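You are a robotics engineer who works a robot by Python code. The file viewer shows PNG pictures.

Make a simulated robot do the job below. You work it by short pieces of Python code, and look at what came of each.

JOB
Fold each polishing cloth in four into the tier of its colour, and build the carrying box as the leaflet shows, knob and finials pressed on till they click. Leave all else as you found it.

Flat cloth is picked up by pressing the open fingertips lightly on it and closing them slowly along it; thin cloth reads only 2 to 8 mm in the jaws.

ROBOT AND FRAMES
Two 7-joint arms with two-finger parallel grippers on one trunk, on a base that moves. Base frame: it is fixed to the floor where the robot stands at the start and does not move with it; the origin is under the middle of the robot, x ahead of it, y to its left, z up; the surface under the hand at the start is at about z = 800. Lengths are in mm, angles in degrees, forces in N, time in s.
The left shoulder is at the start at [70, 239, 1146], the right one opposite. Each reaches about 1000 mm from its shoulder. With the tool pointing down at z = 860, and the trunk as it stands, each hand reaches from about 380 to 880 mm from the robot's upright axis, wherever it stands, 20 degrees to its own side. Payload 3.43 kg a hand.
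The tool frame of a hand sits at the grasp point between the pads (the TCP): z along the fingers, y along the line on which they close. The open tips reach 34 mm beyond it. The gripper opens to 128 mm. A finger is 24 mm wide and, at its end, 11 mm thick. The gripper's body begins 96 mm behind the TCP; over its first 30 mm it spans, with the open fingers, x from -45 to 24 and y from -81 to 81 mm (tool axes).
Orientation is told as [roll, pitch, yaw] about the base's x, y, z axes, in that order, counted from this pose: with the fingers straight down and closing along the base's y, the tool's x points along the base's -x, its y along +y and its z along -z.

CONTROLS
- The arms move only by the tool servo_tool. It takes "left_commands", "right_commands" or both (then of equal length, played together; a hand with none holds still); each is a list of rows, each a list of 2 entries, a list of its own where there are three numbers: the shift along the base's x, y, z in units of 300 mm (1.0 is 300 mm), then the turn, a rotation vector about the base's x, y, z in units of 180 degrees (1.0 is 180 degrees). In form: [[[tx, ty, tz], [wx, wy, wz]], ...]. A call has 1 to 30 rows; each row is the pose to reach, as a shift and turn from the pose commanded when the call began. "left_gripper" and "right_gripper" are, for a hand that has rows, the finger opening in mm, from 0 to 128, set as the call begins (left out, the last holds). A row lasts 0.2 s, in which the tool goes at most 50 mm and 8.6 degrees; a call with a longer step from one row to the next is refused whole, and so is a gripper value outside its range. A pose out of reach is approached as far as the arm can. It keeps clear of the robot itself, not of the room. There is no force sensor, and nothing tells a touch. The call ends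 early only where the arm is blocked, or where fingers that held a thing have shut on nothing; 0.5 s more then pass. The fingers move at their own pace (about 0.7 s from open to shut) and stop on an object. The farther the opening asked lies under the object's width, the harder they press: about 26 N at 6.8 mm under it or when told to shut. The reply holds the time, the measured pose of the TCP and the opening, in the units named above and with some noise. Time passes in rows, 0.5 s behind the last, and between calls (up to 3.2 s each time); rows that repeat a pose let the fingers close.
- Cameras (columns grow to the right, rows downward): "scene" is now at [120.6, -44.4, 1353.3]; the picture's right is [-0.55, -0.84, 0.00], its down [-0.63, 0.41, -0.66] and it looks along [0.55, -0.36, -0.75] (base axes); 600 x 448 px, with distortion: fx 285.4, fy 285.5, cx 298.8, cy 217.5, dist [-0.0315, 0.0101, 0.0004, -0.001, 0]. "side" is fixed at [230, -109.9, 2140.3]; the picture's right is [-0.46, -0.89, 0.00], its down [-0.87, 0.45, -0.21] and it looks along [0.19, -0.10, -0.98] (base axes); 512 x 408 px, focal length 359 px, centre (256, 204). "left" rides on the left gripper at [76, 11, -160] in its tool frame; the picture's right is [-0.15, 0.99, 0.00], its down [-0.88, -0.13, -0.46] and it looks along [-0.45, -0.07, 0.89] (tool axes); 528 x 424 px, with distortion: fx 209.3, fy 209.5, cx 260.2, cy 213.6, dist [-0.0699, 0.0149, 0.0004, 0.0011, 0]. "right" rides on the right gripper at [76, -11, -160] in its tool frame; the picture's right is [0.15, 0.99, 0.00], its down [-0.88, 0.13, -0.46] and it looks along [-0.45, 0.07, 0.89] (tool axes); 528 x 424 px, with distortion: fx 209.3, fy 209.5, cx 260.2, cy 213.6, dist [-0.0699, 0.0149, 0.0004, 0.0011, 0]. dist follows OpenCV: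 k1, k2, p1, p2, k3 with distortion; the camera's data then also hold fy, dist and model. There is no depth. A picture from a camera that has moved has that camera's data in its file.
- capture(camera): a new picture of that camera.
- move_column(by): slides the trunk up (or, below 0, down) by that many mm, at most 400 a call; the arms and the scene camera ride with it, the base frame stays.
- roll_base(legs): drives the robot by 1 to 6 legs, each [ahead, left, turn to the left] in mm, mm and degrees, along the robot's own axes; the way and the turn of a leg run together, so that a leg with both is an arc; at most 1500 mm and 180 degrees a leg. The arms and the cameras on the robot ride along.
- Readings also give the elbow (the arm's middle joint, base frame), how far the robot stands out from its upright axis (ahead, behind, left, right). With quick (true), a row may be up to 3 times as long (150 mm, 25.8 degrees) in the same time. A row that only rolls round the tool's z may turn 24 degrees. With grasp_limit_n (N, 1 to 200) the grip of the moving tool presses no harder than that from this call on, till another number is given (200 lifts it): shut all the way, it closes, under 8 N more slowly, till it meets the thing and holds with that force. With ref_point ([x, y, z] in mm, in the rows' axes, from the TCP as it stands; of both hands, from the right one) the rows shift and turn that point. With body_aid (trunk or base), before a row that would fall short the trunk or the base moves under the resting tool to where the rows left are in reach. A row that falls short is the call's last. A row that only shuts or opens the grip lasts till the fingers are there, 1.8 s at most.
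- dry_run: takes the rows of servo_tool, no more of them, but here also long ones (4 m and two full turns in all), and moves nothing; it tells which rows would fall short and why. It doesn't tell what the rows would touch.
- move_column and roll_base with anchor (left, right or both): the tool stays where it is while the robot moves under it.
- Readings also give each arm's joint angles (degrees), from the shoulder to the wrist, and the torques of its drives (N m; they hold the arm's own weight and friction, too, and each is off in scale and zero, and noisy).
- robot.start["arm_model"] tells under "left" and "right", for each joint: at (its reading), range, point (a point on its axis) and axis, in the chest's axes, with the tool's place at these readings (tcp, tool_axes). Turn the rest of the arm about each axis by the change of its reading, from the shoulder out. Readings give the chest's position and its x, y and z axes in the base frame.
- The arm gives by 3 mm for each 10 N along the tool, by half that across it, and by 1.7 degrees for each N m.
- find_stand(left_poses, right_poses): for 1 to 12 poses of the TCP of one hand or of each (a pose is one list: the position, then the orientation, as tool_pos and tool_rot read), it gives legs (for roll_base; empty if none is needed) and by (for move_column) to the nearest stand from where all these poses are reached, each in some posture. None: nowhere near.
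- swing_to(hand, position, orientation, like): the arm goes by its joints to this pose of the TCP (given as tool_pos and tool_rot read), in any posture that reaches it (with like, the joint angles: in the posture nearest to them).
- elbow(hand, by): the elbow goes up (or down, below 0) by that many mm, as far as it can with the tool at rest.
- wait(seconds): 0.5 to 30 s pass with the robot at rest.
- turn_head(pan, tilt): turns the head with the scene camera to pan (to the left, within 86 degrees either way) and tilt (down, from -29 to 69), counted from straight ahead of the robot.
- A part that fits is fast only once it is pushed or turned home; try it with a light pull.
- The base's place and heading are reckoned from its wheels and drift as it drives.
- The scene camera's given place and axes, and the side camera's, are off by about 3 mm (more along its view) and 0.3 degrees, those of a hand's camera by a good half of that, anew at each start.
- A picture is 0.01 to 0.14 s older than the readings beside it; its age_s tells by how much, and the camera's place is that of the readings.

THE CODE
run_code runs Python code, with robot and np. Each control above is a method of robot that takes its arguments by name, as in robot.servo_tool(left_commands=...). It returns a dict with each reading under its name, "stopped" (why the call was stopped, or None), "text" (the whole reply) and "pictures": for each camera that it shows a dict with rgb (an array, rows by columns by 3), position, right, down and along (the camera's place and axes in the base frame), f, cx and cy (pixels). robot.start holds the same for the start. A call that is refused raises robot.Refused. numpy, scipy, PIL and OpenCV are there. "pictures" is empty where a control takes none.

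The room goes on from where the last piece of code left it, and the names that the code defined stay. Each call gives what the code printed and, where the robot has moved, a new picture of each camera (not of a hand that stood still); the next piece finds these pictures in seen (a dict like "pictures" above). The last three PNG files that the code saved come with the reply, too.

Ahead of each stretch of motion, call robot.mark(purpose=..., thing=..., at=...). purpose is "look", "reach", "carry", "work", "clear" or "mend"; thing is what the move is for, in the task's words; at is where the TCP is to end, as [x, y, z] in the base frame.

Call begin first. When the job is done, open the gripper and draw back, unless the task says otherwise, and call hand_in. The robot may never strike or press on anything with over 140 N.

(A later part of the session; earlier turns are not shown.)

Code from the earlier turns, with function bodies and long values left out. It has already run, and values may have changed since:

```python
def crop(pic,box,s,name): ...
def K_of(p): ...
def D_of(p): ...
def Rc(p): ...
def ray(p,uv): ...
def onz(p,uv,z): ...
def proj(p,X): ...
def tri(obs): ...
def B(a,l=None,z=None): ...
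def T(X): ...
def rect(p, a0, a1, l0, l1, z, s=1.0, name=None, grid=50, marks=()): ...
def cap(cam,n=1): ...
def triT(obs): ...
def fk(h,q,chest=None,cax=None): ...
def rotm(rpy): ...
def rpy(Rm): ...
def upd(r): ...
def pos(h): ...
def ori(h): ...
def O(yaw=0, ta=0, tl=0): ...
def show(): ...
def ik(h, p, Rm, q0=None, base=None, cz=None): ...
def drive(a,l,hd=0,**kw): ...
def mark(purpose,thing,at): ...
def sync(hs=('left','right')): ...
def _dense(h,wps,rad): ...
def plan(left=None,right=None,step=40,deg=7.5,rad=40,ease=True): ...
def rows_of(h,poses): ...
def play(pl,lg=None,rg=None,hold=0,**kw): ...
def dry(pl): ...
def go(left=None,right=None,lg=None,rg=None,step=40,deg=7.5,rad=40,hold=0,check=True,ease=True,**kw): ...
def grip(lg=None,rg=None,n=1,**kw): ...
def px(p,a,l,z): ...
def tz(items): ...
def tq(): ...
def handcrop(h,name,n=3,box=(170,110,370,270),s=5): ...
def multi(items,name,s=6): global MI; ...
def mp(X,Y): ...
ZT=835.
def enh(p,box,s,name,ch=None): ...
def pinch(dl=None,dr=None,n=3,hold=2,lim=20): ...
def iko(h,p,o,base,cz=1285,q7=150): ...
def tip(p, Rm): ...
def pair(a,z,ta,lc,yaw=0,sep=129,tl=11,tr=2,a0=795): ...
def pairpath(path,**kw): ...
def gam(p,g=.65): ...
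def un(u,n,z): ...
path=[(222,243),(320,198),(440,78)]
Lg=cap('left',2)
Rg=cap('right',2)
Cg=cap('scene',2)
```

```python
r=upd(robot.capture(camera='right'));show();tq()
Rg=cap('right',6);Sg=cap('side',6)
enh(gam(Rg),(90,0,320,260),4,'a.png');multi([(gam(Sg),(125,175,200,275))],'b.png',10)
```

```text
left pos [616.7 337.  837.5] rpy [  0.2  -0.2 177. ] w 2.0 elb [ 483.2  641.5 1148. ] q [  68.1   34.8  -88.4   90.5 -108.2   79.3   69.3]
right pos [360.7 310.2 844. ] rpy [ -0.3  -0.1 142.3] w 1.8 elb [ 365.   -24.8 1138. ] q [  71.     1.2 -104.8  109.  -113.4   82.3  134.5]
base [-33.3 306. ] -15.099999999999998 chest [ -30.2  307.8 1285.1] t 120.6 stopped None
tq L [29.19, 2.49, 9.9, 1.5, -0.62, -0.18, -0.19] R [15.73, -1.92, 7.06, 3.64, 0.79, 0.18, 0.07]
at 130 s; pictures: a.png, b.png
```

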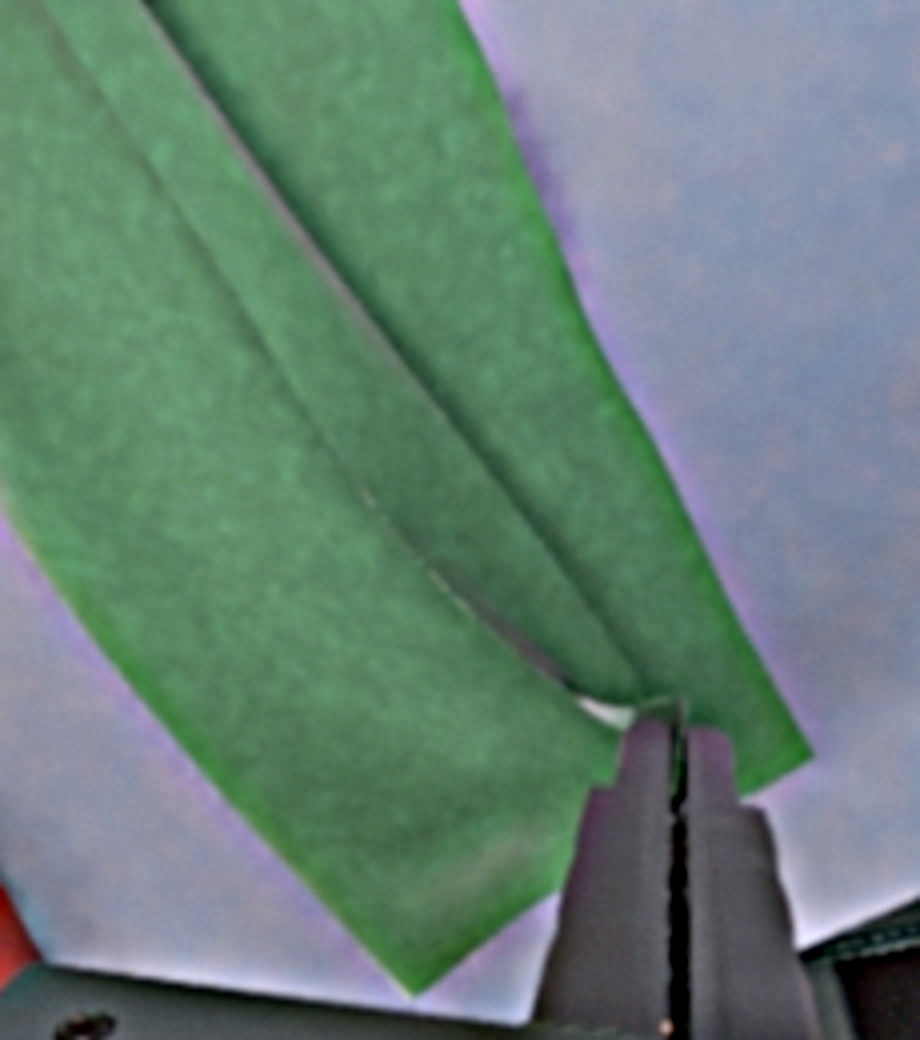

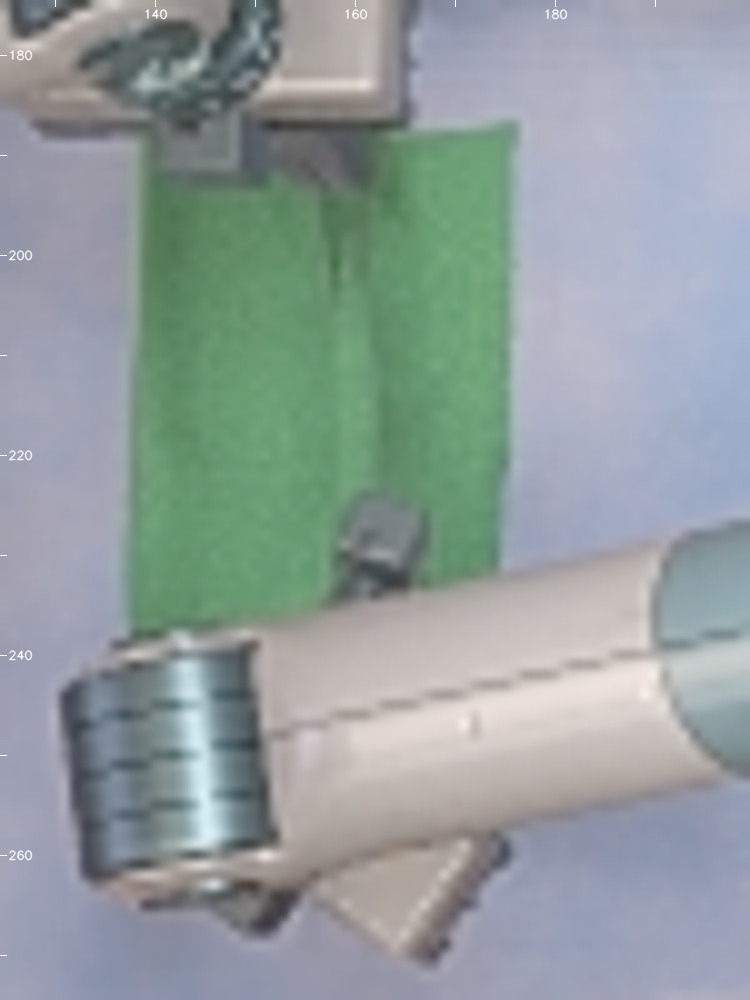

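```python
mark('work','green polishing cloth',(490,310,ZT))
go(left=[((617,337,833),O(177))],ease=False,step=10)
pl=plan(left=[((616,318,833),O(177))],right=[((361,298,ZT+10),O(142))],step=7,ease=False)
play(pl,lg=42,grasp_limit_n=20)
Lg=cap('left',2);Rg=cap('right',2);Cg=cap('scene',2)
for p,n in((Lg,'a'),(Rg,'b')):rect(gam(p),300,680,200,520,802,3.,n+'.png',grid=20)
tq()
```

```text
left at [616.6 336.6 836. ] err [-0.4 -0.4  3. ] [-0.2  0.1  0.1] w 2.0 elb [ 482.7  640.2 1147. ]
left at [616.3 318.4 835.6] err [0.3 0.4 2.6] [0.1 0.1 0.1] w 41.5 elb [ 487.7  623.9 1149. ]
right at [360.  297.6 845.8] err [-1.  -0.4  0.8] [0.1 0.  0.2] w 1.8 elb [ 362.7  -36.8 1141. ]
tq L [25.52, 0.88, 7.94, 2.11, -0.13, -0.46, -0.12] R [17.99, -3.04, 8.6, 3.74, 0.16, 0.09, -0.03]
at 133 s; pictures: scene, right, left, side, a.png, b.png
```

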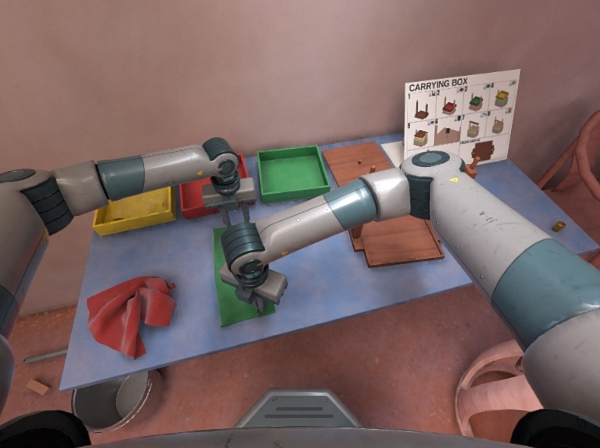

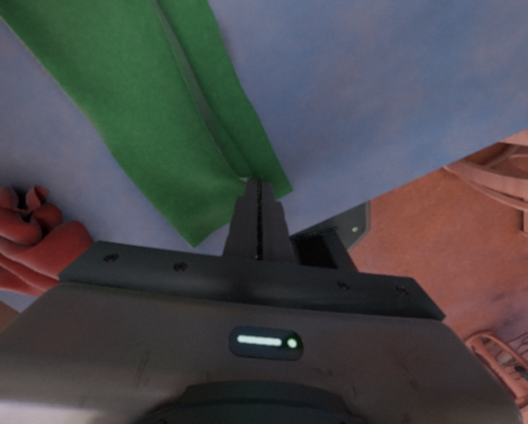

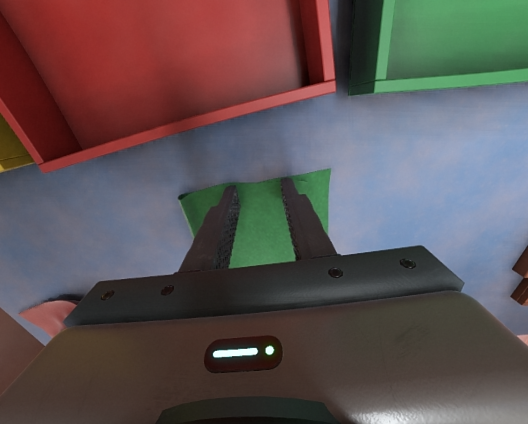

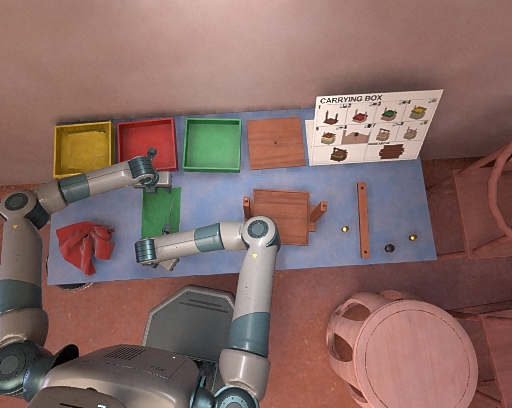

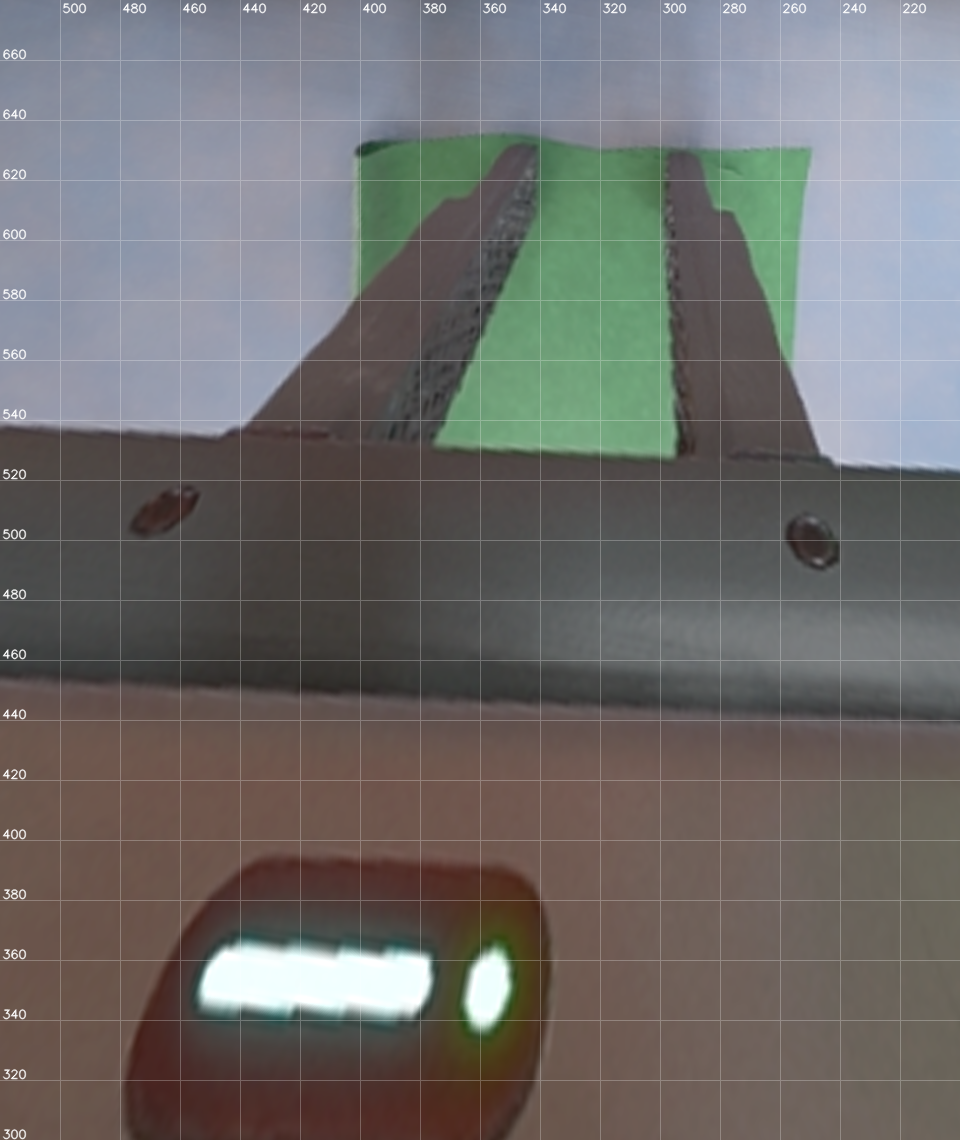

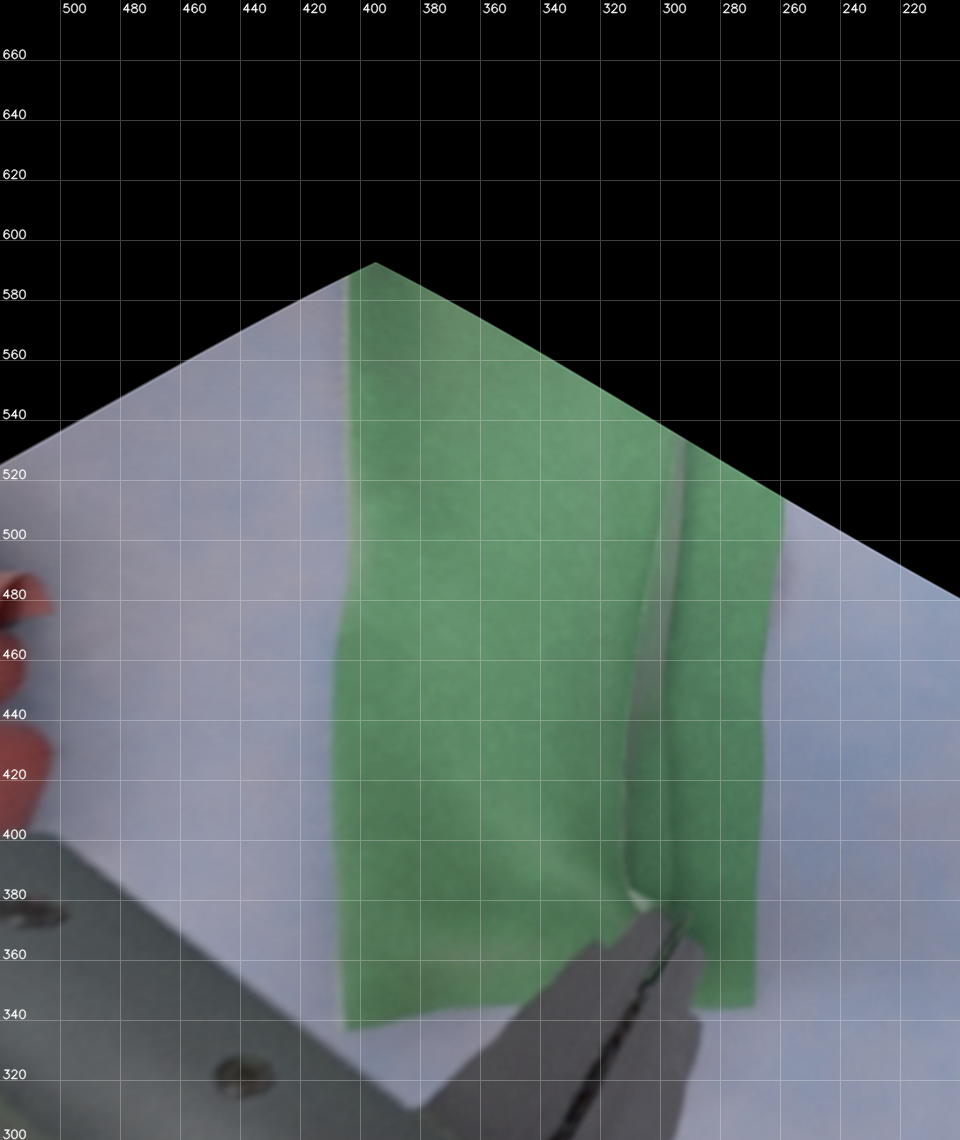

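```python
mark('clear','green polishing cloth',(490,300,ZT+60))
pl=plan(left=[((616,318,850),O(177)),((600,330,900),O(165))],right=[((357,293,ZT+25),O(142)),((365,285,900),O(132))],step=18,rad=10)
play(pl,rg=46)
Lg=cap('left',3);Rg=cap('right',3);Cg=cap('scene',3)
for p,n in((Lg,'a'),(Rg,'b'),(Cg,'c')):rect(gam(p),300,680,200,520,802,3.,n+'.png',grid=20)
```

```text
left at [600.  330.1 900.3] err [0.  0.1 0.3] [-0.2 -0.  -0.1] w 42.0 elb [ 490.3  650.2 1183. ]
right at [364.6 284.3 900.5] err [-0.4 -0.7  0.5] [ 0.1  0.1 -0. ] w 46.0 elb [ 366.8  -53.5 1166. ]
at 134 s; pictures: scene, right, left, side, a.png, b.png, c.png
```

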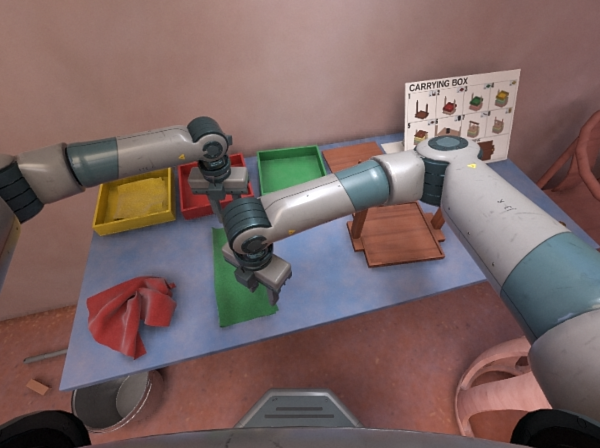

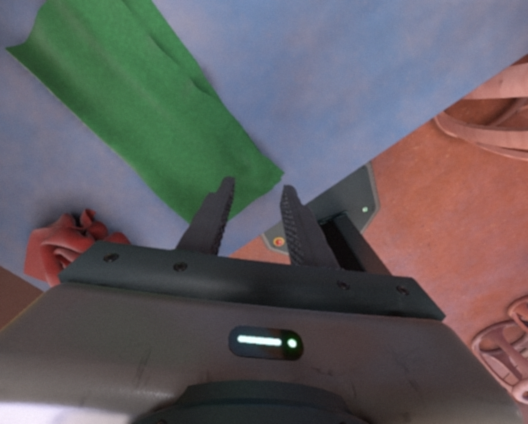

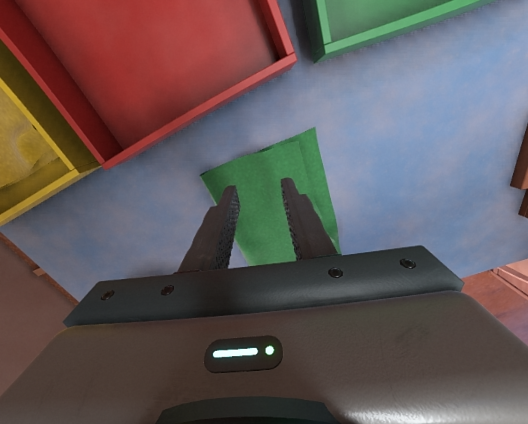

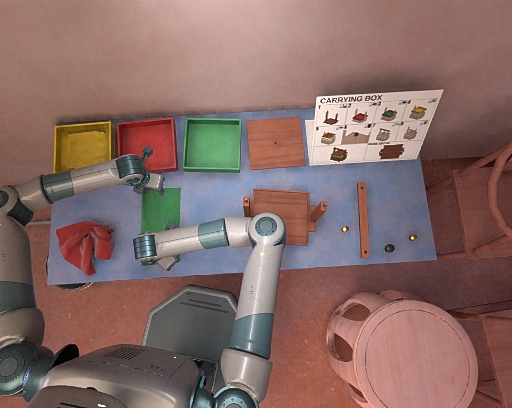

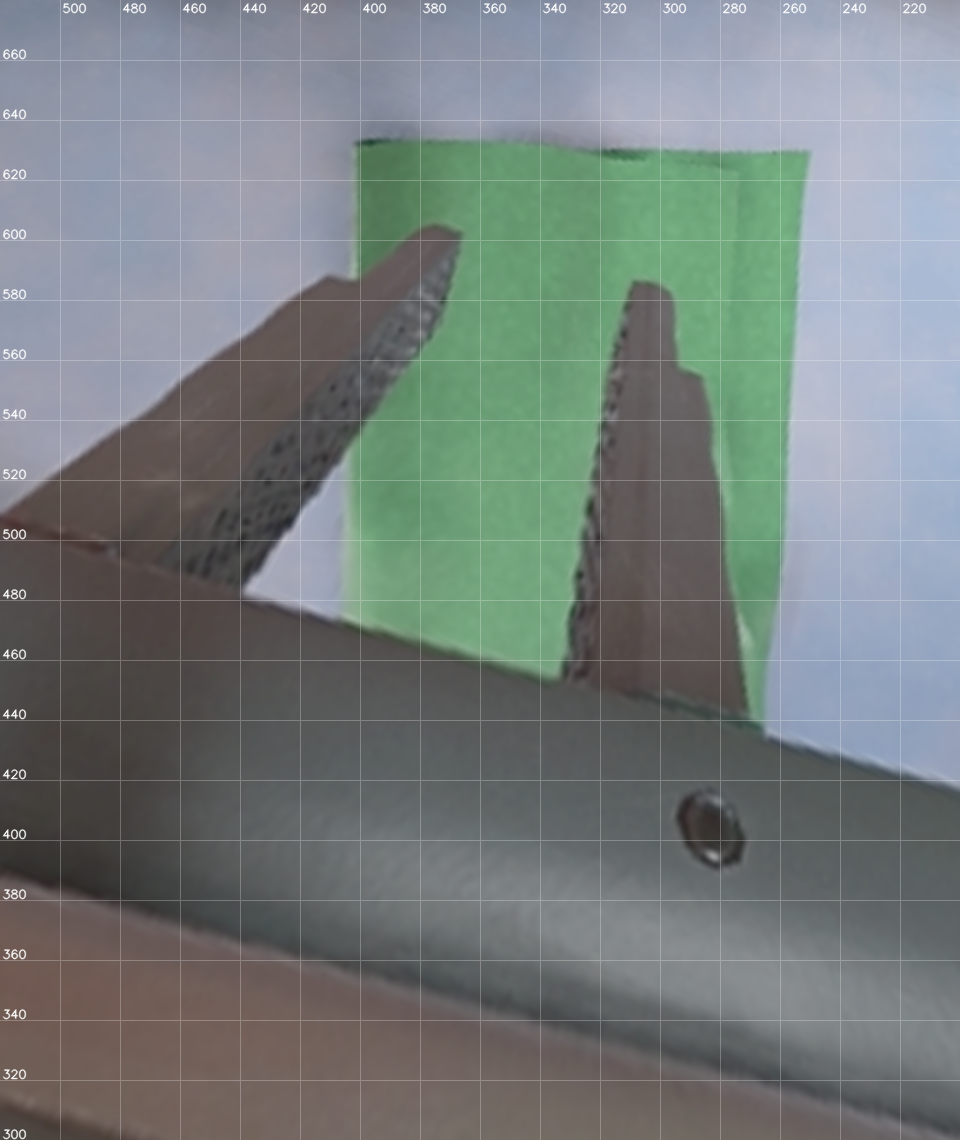

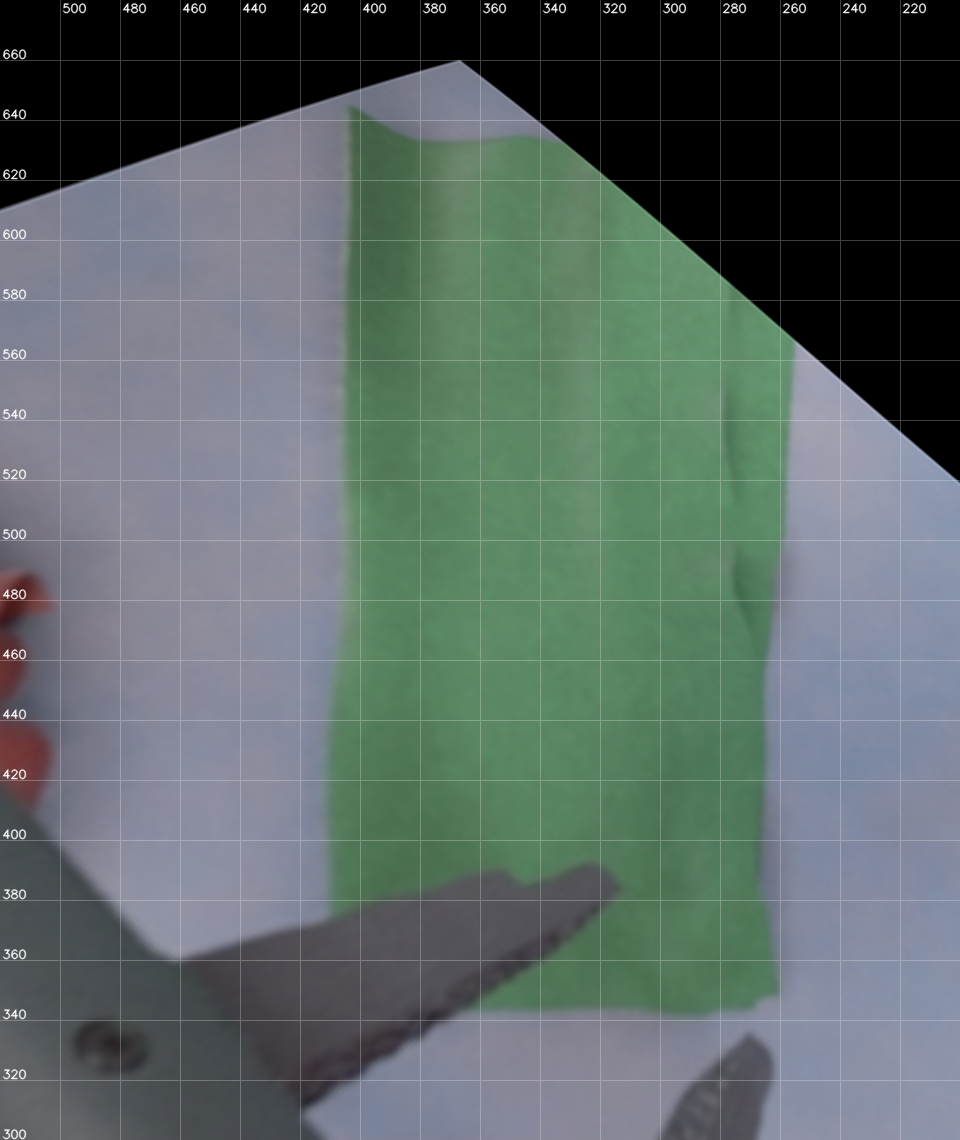

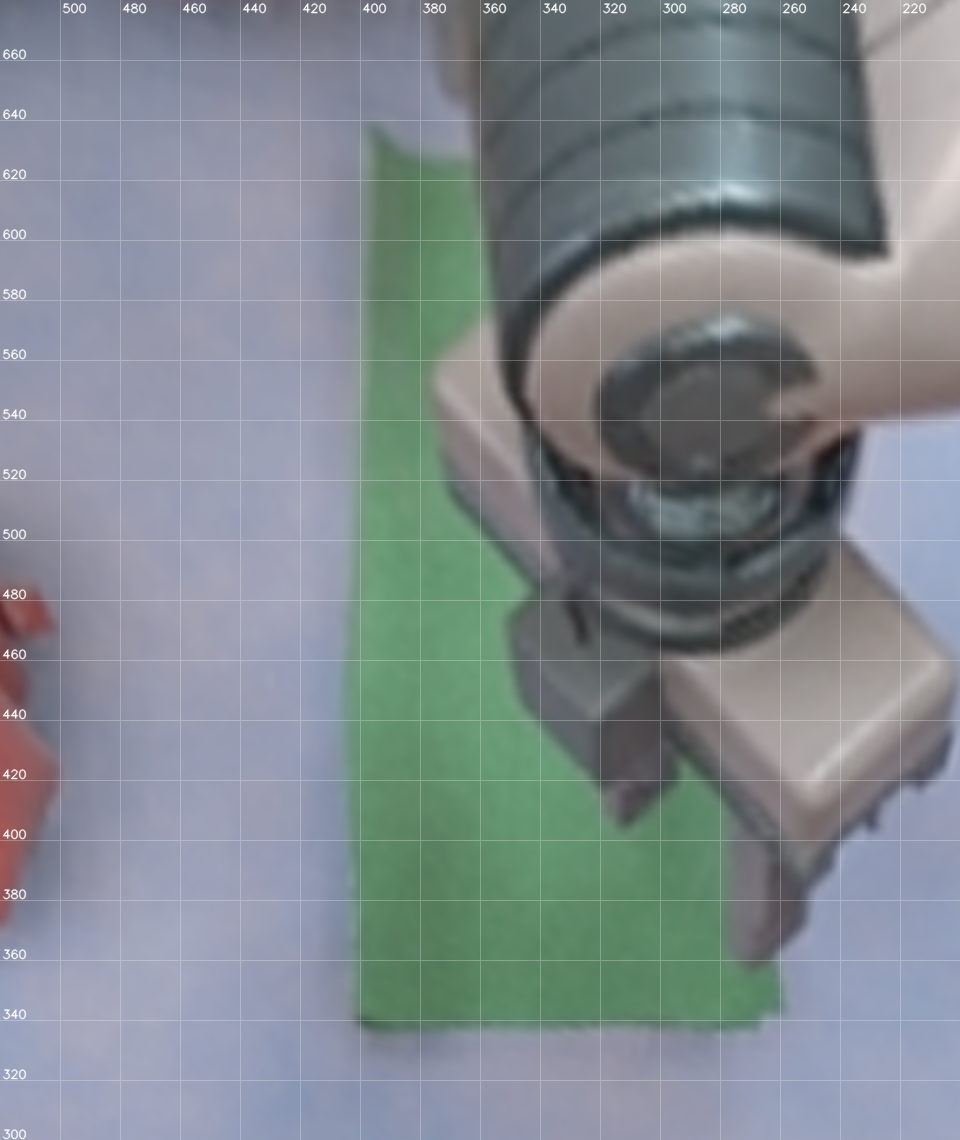

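```python
mark('reach','green polishing cloth',(487,330,ZT))
go(left=[tip((570,385,870),O(125,0,-7)),tip((488,392,828),O(88,0,-13))],right=[((420,268,895),O(108)),tip((487,268,826),O(88,0,2))],lg=46,step=25,deg=8.4,rad=30)
show()
Lg=cap('left',4);Rg=cap('right',6)
rect(gam(Lg),320,660,220,440,802,3.5,'a.png',grid=20);rect(gam(Rg),420,560,230,330,802,8,'b.png',grid=10);enh(gam(Rg),(160,140,360,240),6,'c.png')
```

```text
left at [487.4 399.1 861.5] err [-0.6 -0.5  0.4] [ 0.1 -0.2 -0.1] w 46.0 elb [ 425.1  773.3 1180. ]
right at [486.8 265.3 860.1] err [-0.2 -1.5  0.1] [0.2 0.2 0.1] w 46.0 elb [ 356.4  -54.8 1136. ]
left pos [487.4 399.1 861.5] rpy [-0.7 12.9 87.8] w 46.0 elb [ 425.1  773.3 1180. ] q [  68.    54.6  -95.3  121.5 -112.8   64.5   -7.1]
right pos [486.8 265.3 860.1] rpy [ 0.3 -2.2 88.1] w 46.0 elb [ 356.4  -54.8 1136. ] q [  69.9    5.5  -93.6   92.2 -109.7   83.4  164.9]
base [-33.3 306. ] -15.099999999999998 chest [ -30.   307.7 1285.5] t 137.0 stopped None
at 137 s; pictures: scene, right, left, side, a.png, b.png, c.png
```

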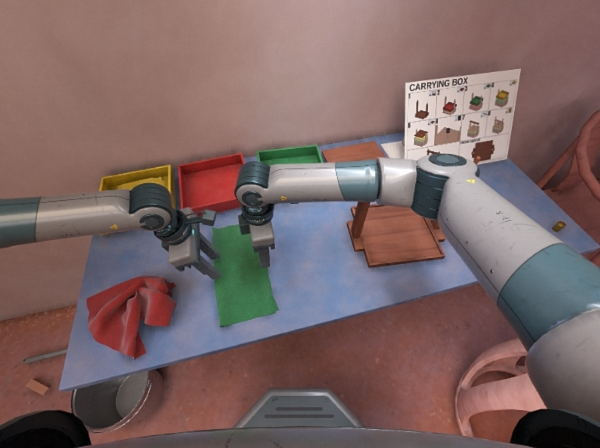

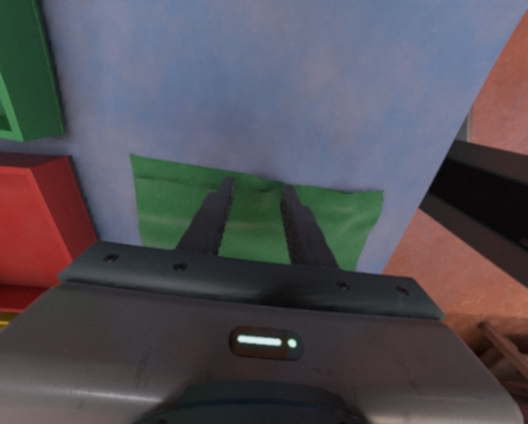

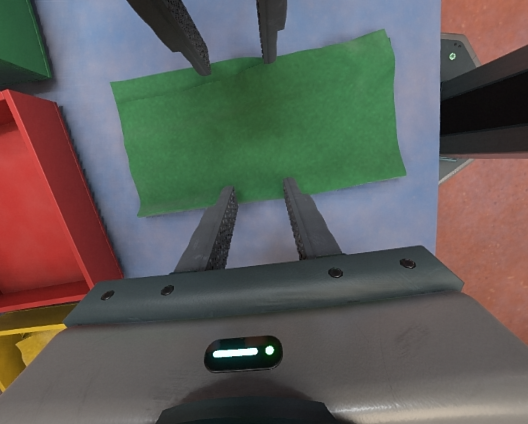

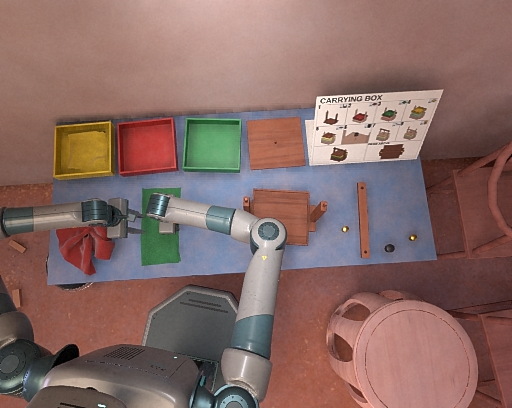

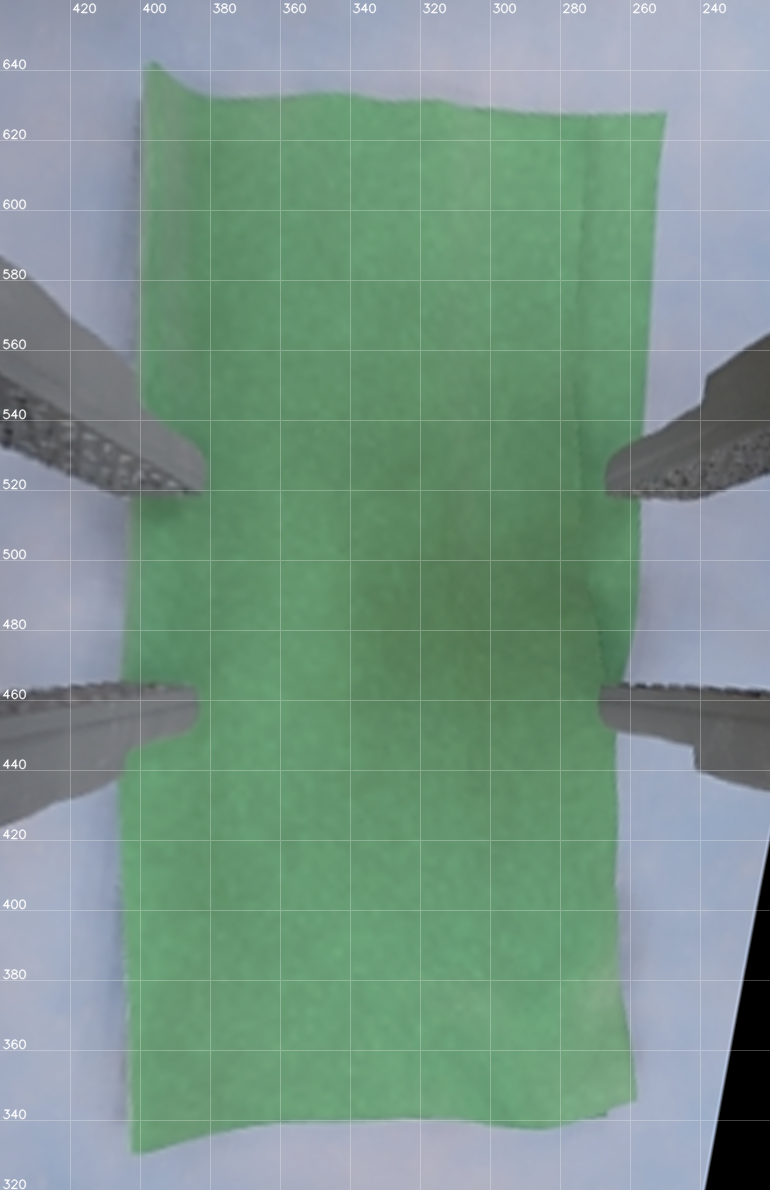

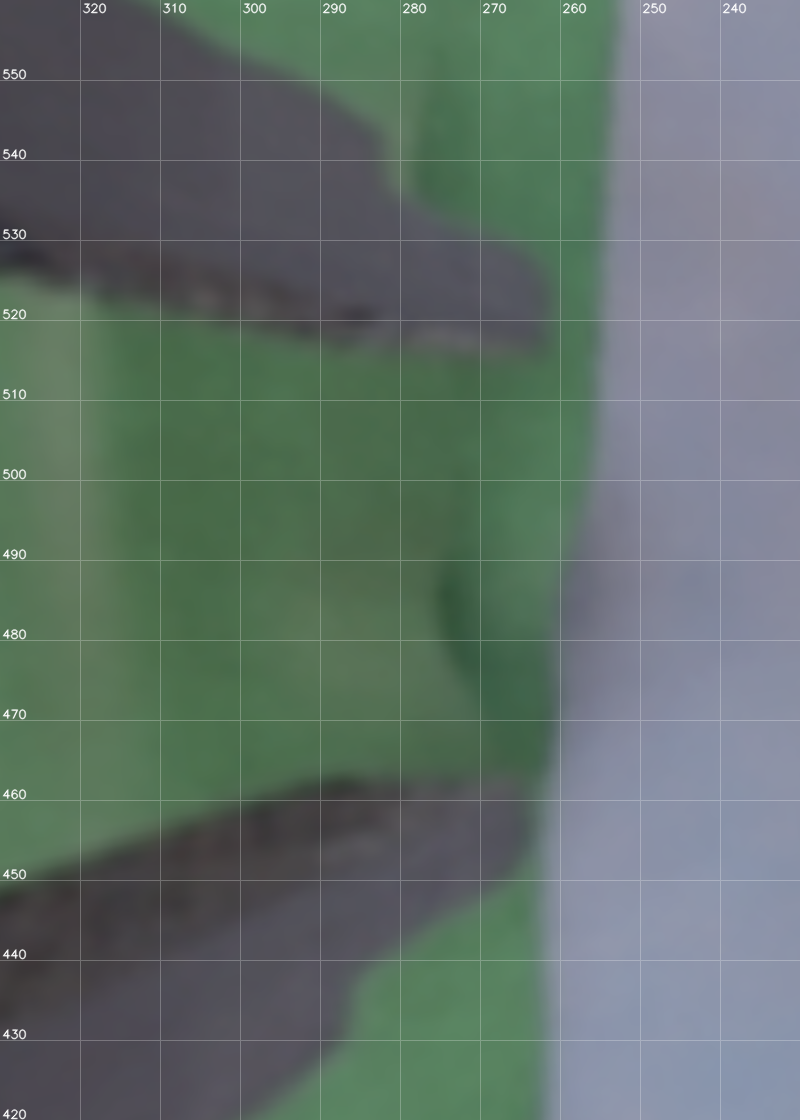

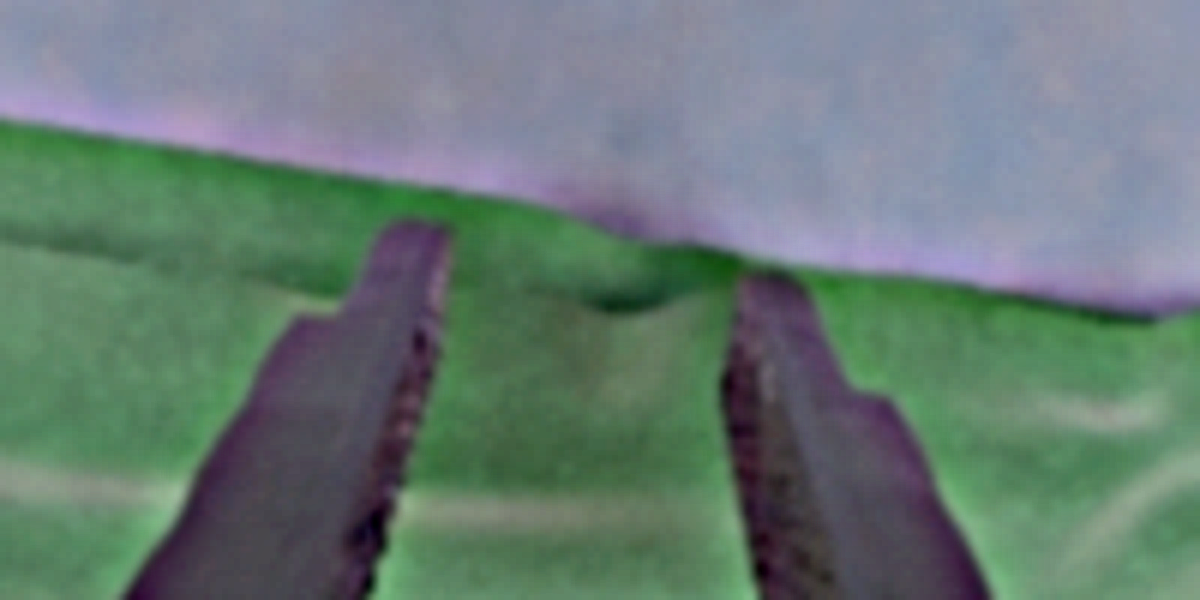

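```python
go(left=[tip((485.5,391.5,801.2),O(88,0,-13))],right=[tip((485,270,799.5),O(88,0,2))],step=12)
a1=cap('left',2);a2=cap('right',2)
grip(0,0,n=5,grasp_limit_n=20)
b1=cap('left',2);b2=cap('right',2)
multi([(gam(a1),(90,0,420,240)),(gam(b1),(90,0,420,240))],'a.png',2);multi([(gam(a2),(100,140,410,260)),(gam(b2),(100,140,410,260))],'b.png',2)
rect(gam(b1),320,660,220,440,802,3,'c.png',grid=20);
```

```text
left at [485.2 398.5 836.9] err [-0.3 -0.7  2.6] [ 0.1 -0.1  0.1] w 46.0 elb [ 423.6  769.3 1167. ]
right at [484.7 268.  835.5] err [-0.3 -0.8  2. ] [0.1 0.2 0.1] w 46.0 elb [ 352.2  -50.1 1122. ]
left at [485.  398.7 836.9] err [-0.5 -0.4  2.6] [-0.3 -0.3 -0.1] w 3.0 elb [ 421.8  770.8 1166. ]
right at [484.5 269.  835.4] err [-0.5  0.2  1.9] [-0.2  0.2  0.2] w 2.5 elb [ 352.3  -47.9 1122. ]
at 141 s; pictures: scene, right, left, side, a.png, b.png, c.png
```

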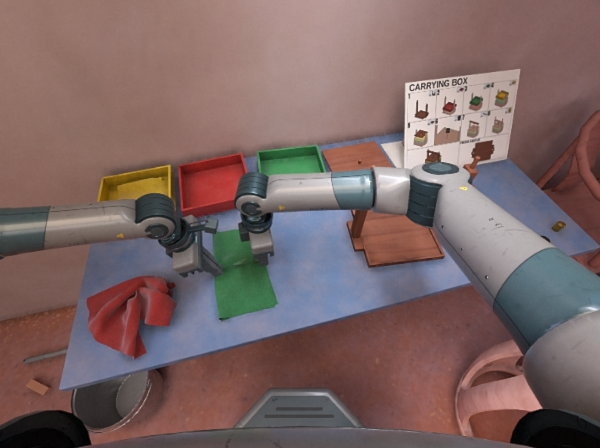

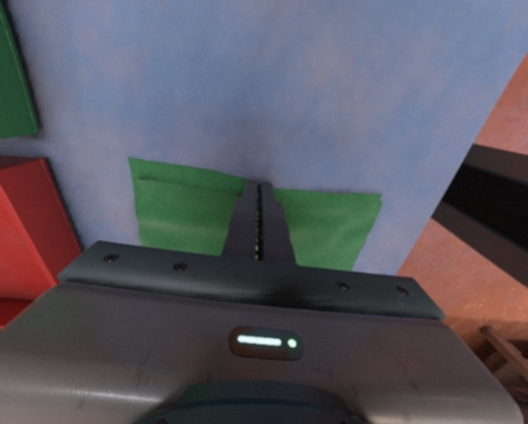

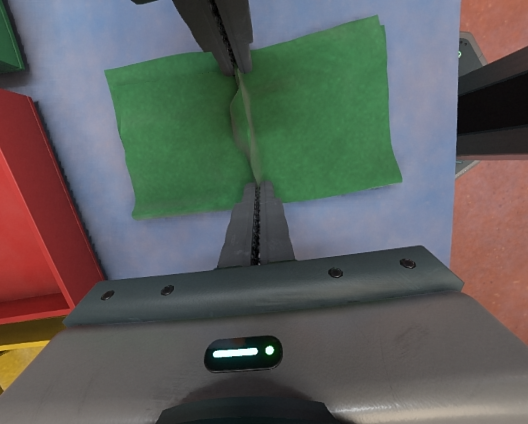

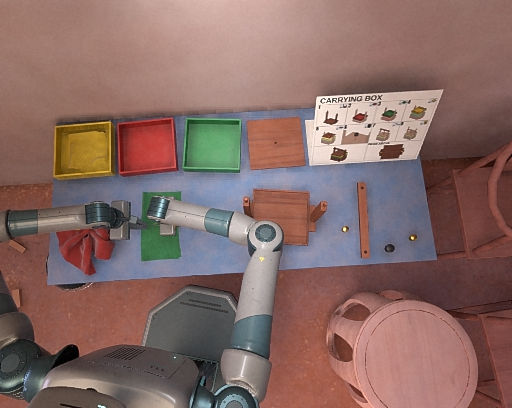

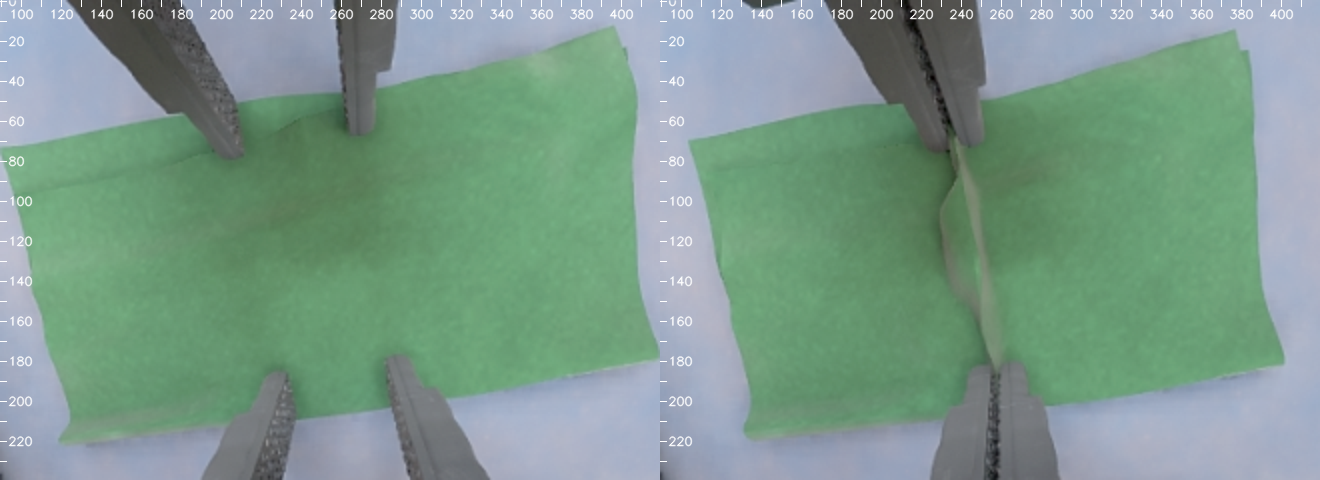

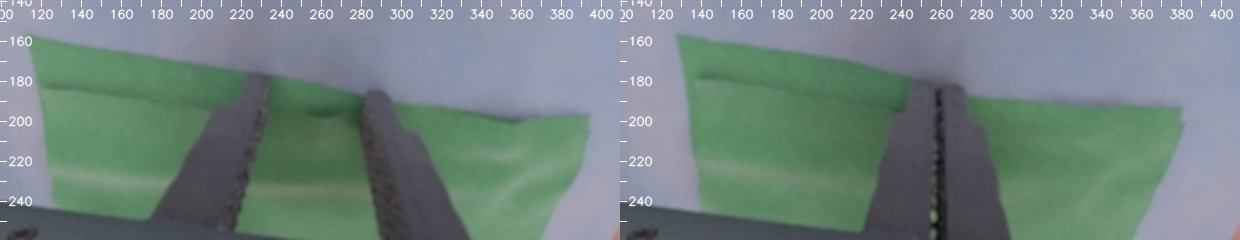

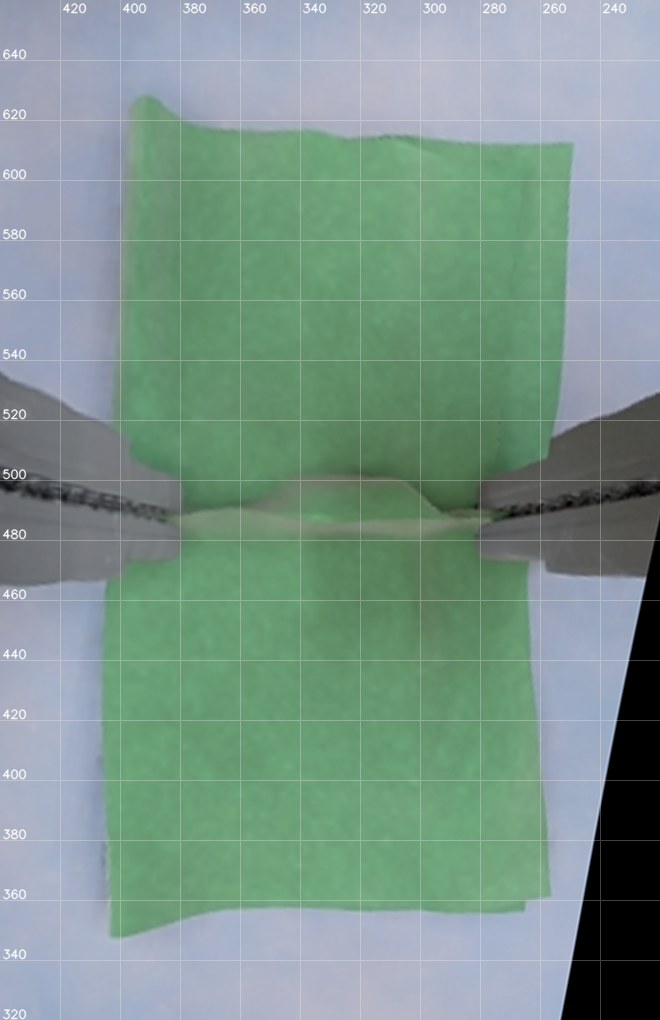

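```python
mark('work','green polishing cloth',(570,330,ZT+185))
go(left=[tip((495,391.5,890),O(88,0,-13)),tip((575,391.5,987),O(89,8,-13))],right=[tip((495,270,888),O(88,0,2)),tip((575,270,985),O(89,8,2))],step=25,grasp_limit_n=200)
C9=cap('scene');L9=cap('left')
multi([(gam(C9),(170,160,310,290)),(gam(L9),(190,0,330,200))],'a.png',5)
show()
```

```text
left at [ 570.6  398.9 1020.3] err [ 0.3 -0.3  0.5] [ 0.   0.1 -0.1] w 3.0 elb [ 438.2  775.8 1254. ]
right at [ 569.9  268.6 1019.2] err [-0.4 -0.2  0.6] [-0.   0.2 -0.2] w 2.5 elb [ 384.3  -43.6 1237. ]
left pos [ 570.6  398.9 1020.3] rpy [-8.3 12.8 88. ] w 3.0 elb [ 438.2  775.8 1254. ] q [  82.9   55.9  -86.6  120.3 -100.4   75.6  -11. ]
right pos [ 569.9  268.6 1019.2] rpy [-7.8 -2.1 88.9] w 2.5 elb [ 384.3  -43.6 1237. ] q [  83.2    3.1  -85.5   88.3 -103.7   89.1  160.6]
base [-33.3 306. ] -15.099999999999998 chest [ -29.5  308.  1284.8] t 143.2 stopped None
at 144 s; pictures: scene, right, left, side, a.png
```

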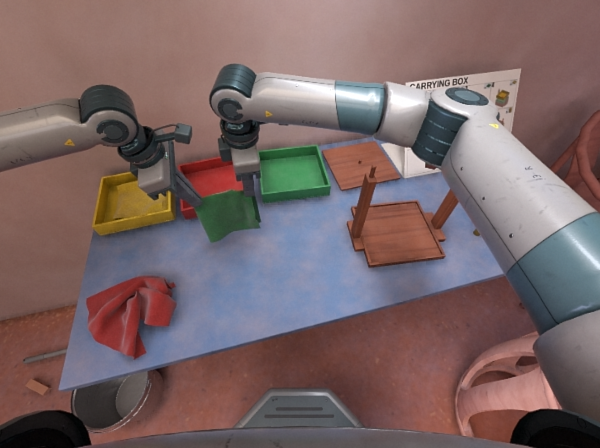

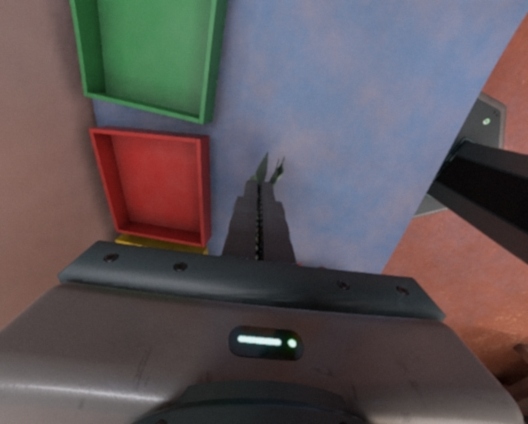

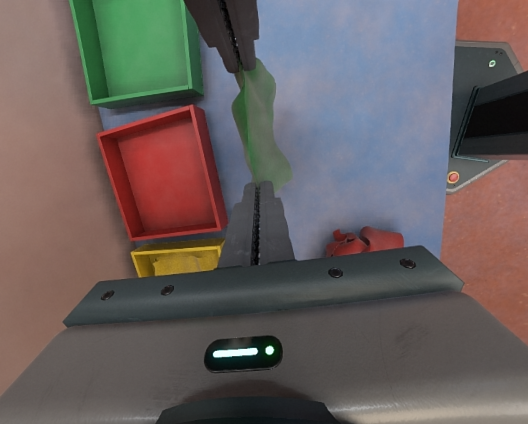

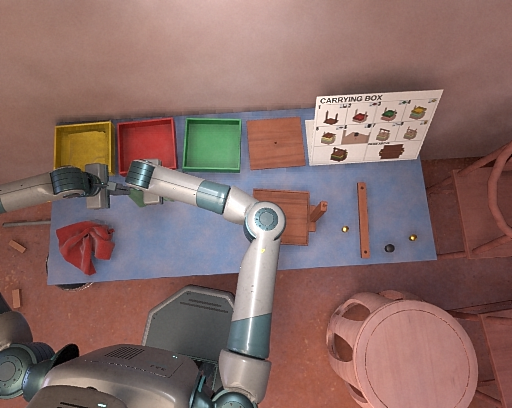

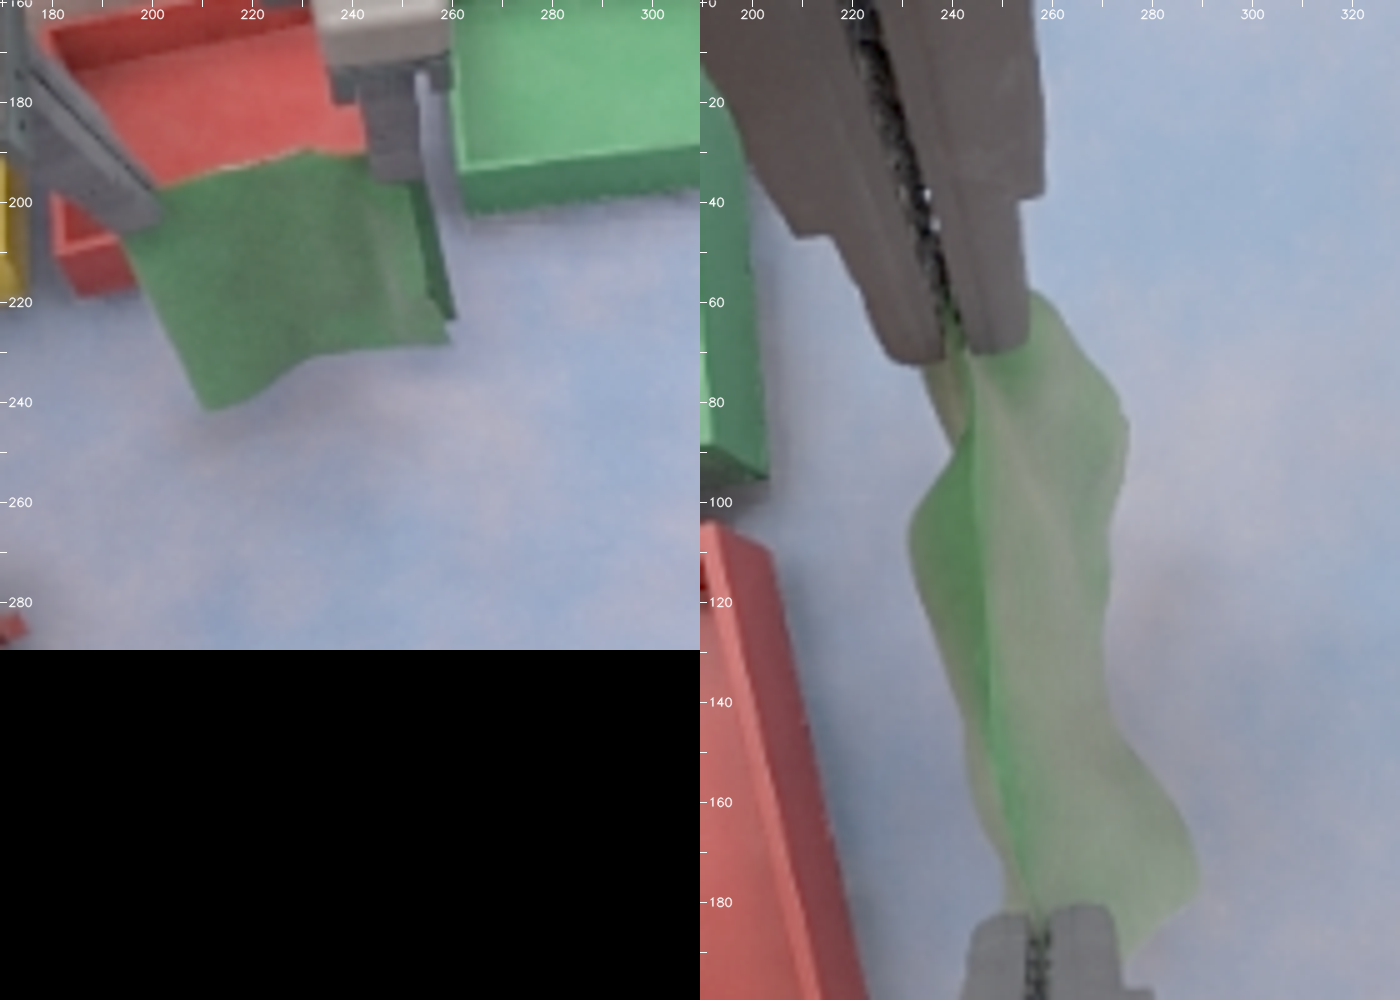

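```python
mark('carry','green polishing cloth',(825,118,850))
r=drive(20,165,-16);print(r['stopped']);sync();show()
La=cap('left');Ra=cap('right');Ca=cap('scene')
rect(gam(La),640,940,-30,280,850,3,'a.png',grid=20);rect(gam(Ra),640,940,-30,280,850,3,'b.png',grid=20);
```

```text
None
left pos [ 623.6  246.9 1020.2] rpy [-8.4 13.  87. ] w 3.0 elb [ 497.7  626.1 1254. ] q [  82.9   56.   -86.6  120.4 -100.5   75.5  -10.9]
right pos [ 620.9  116.4 1019.3] rpy [-7.8 -2.1 88. ] w 2.5 elb [ 430.8 -193.6 1237. ] q [  83.2    3.1  -85.6   88.3 -103.8   89.1  160.7]
base [ 11.4 166.1] -15.900000000000002 chest [  22.3  165.9 1284.8] t 146.6 stopped None
at 148 s; pictures: scene, right, left, side, a.png, b.png
```

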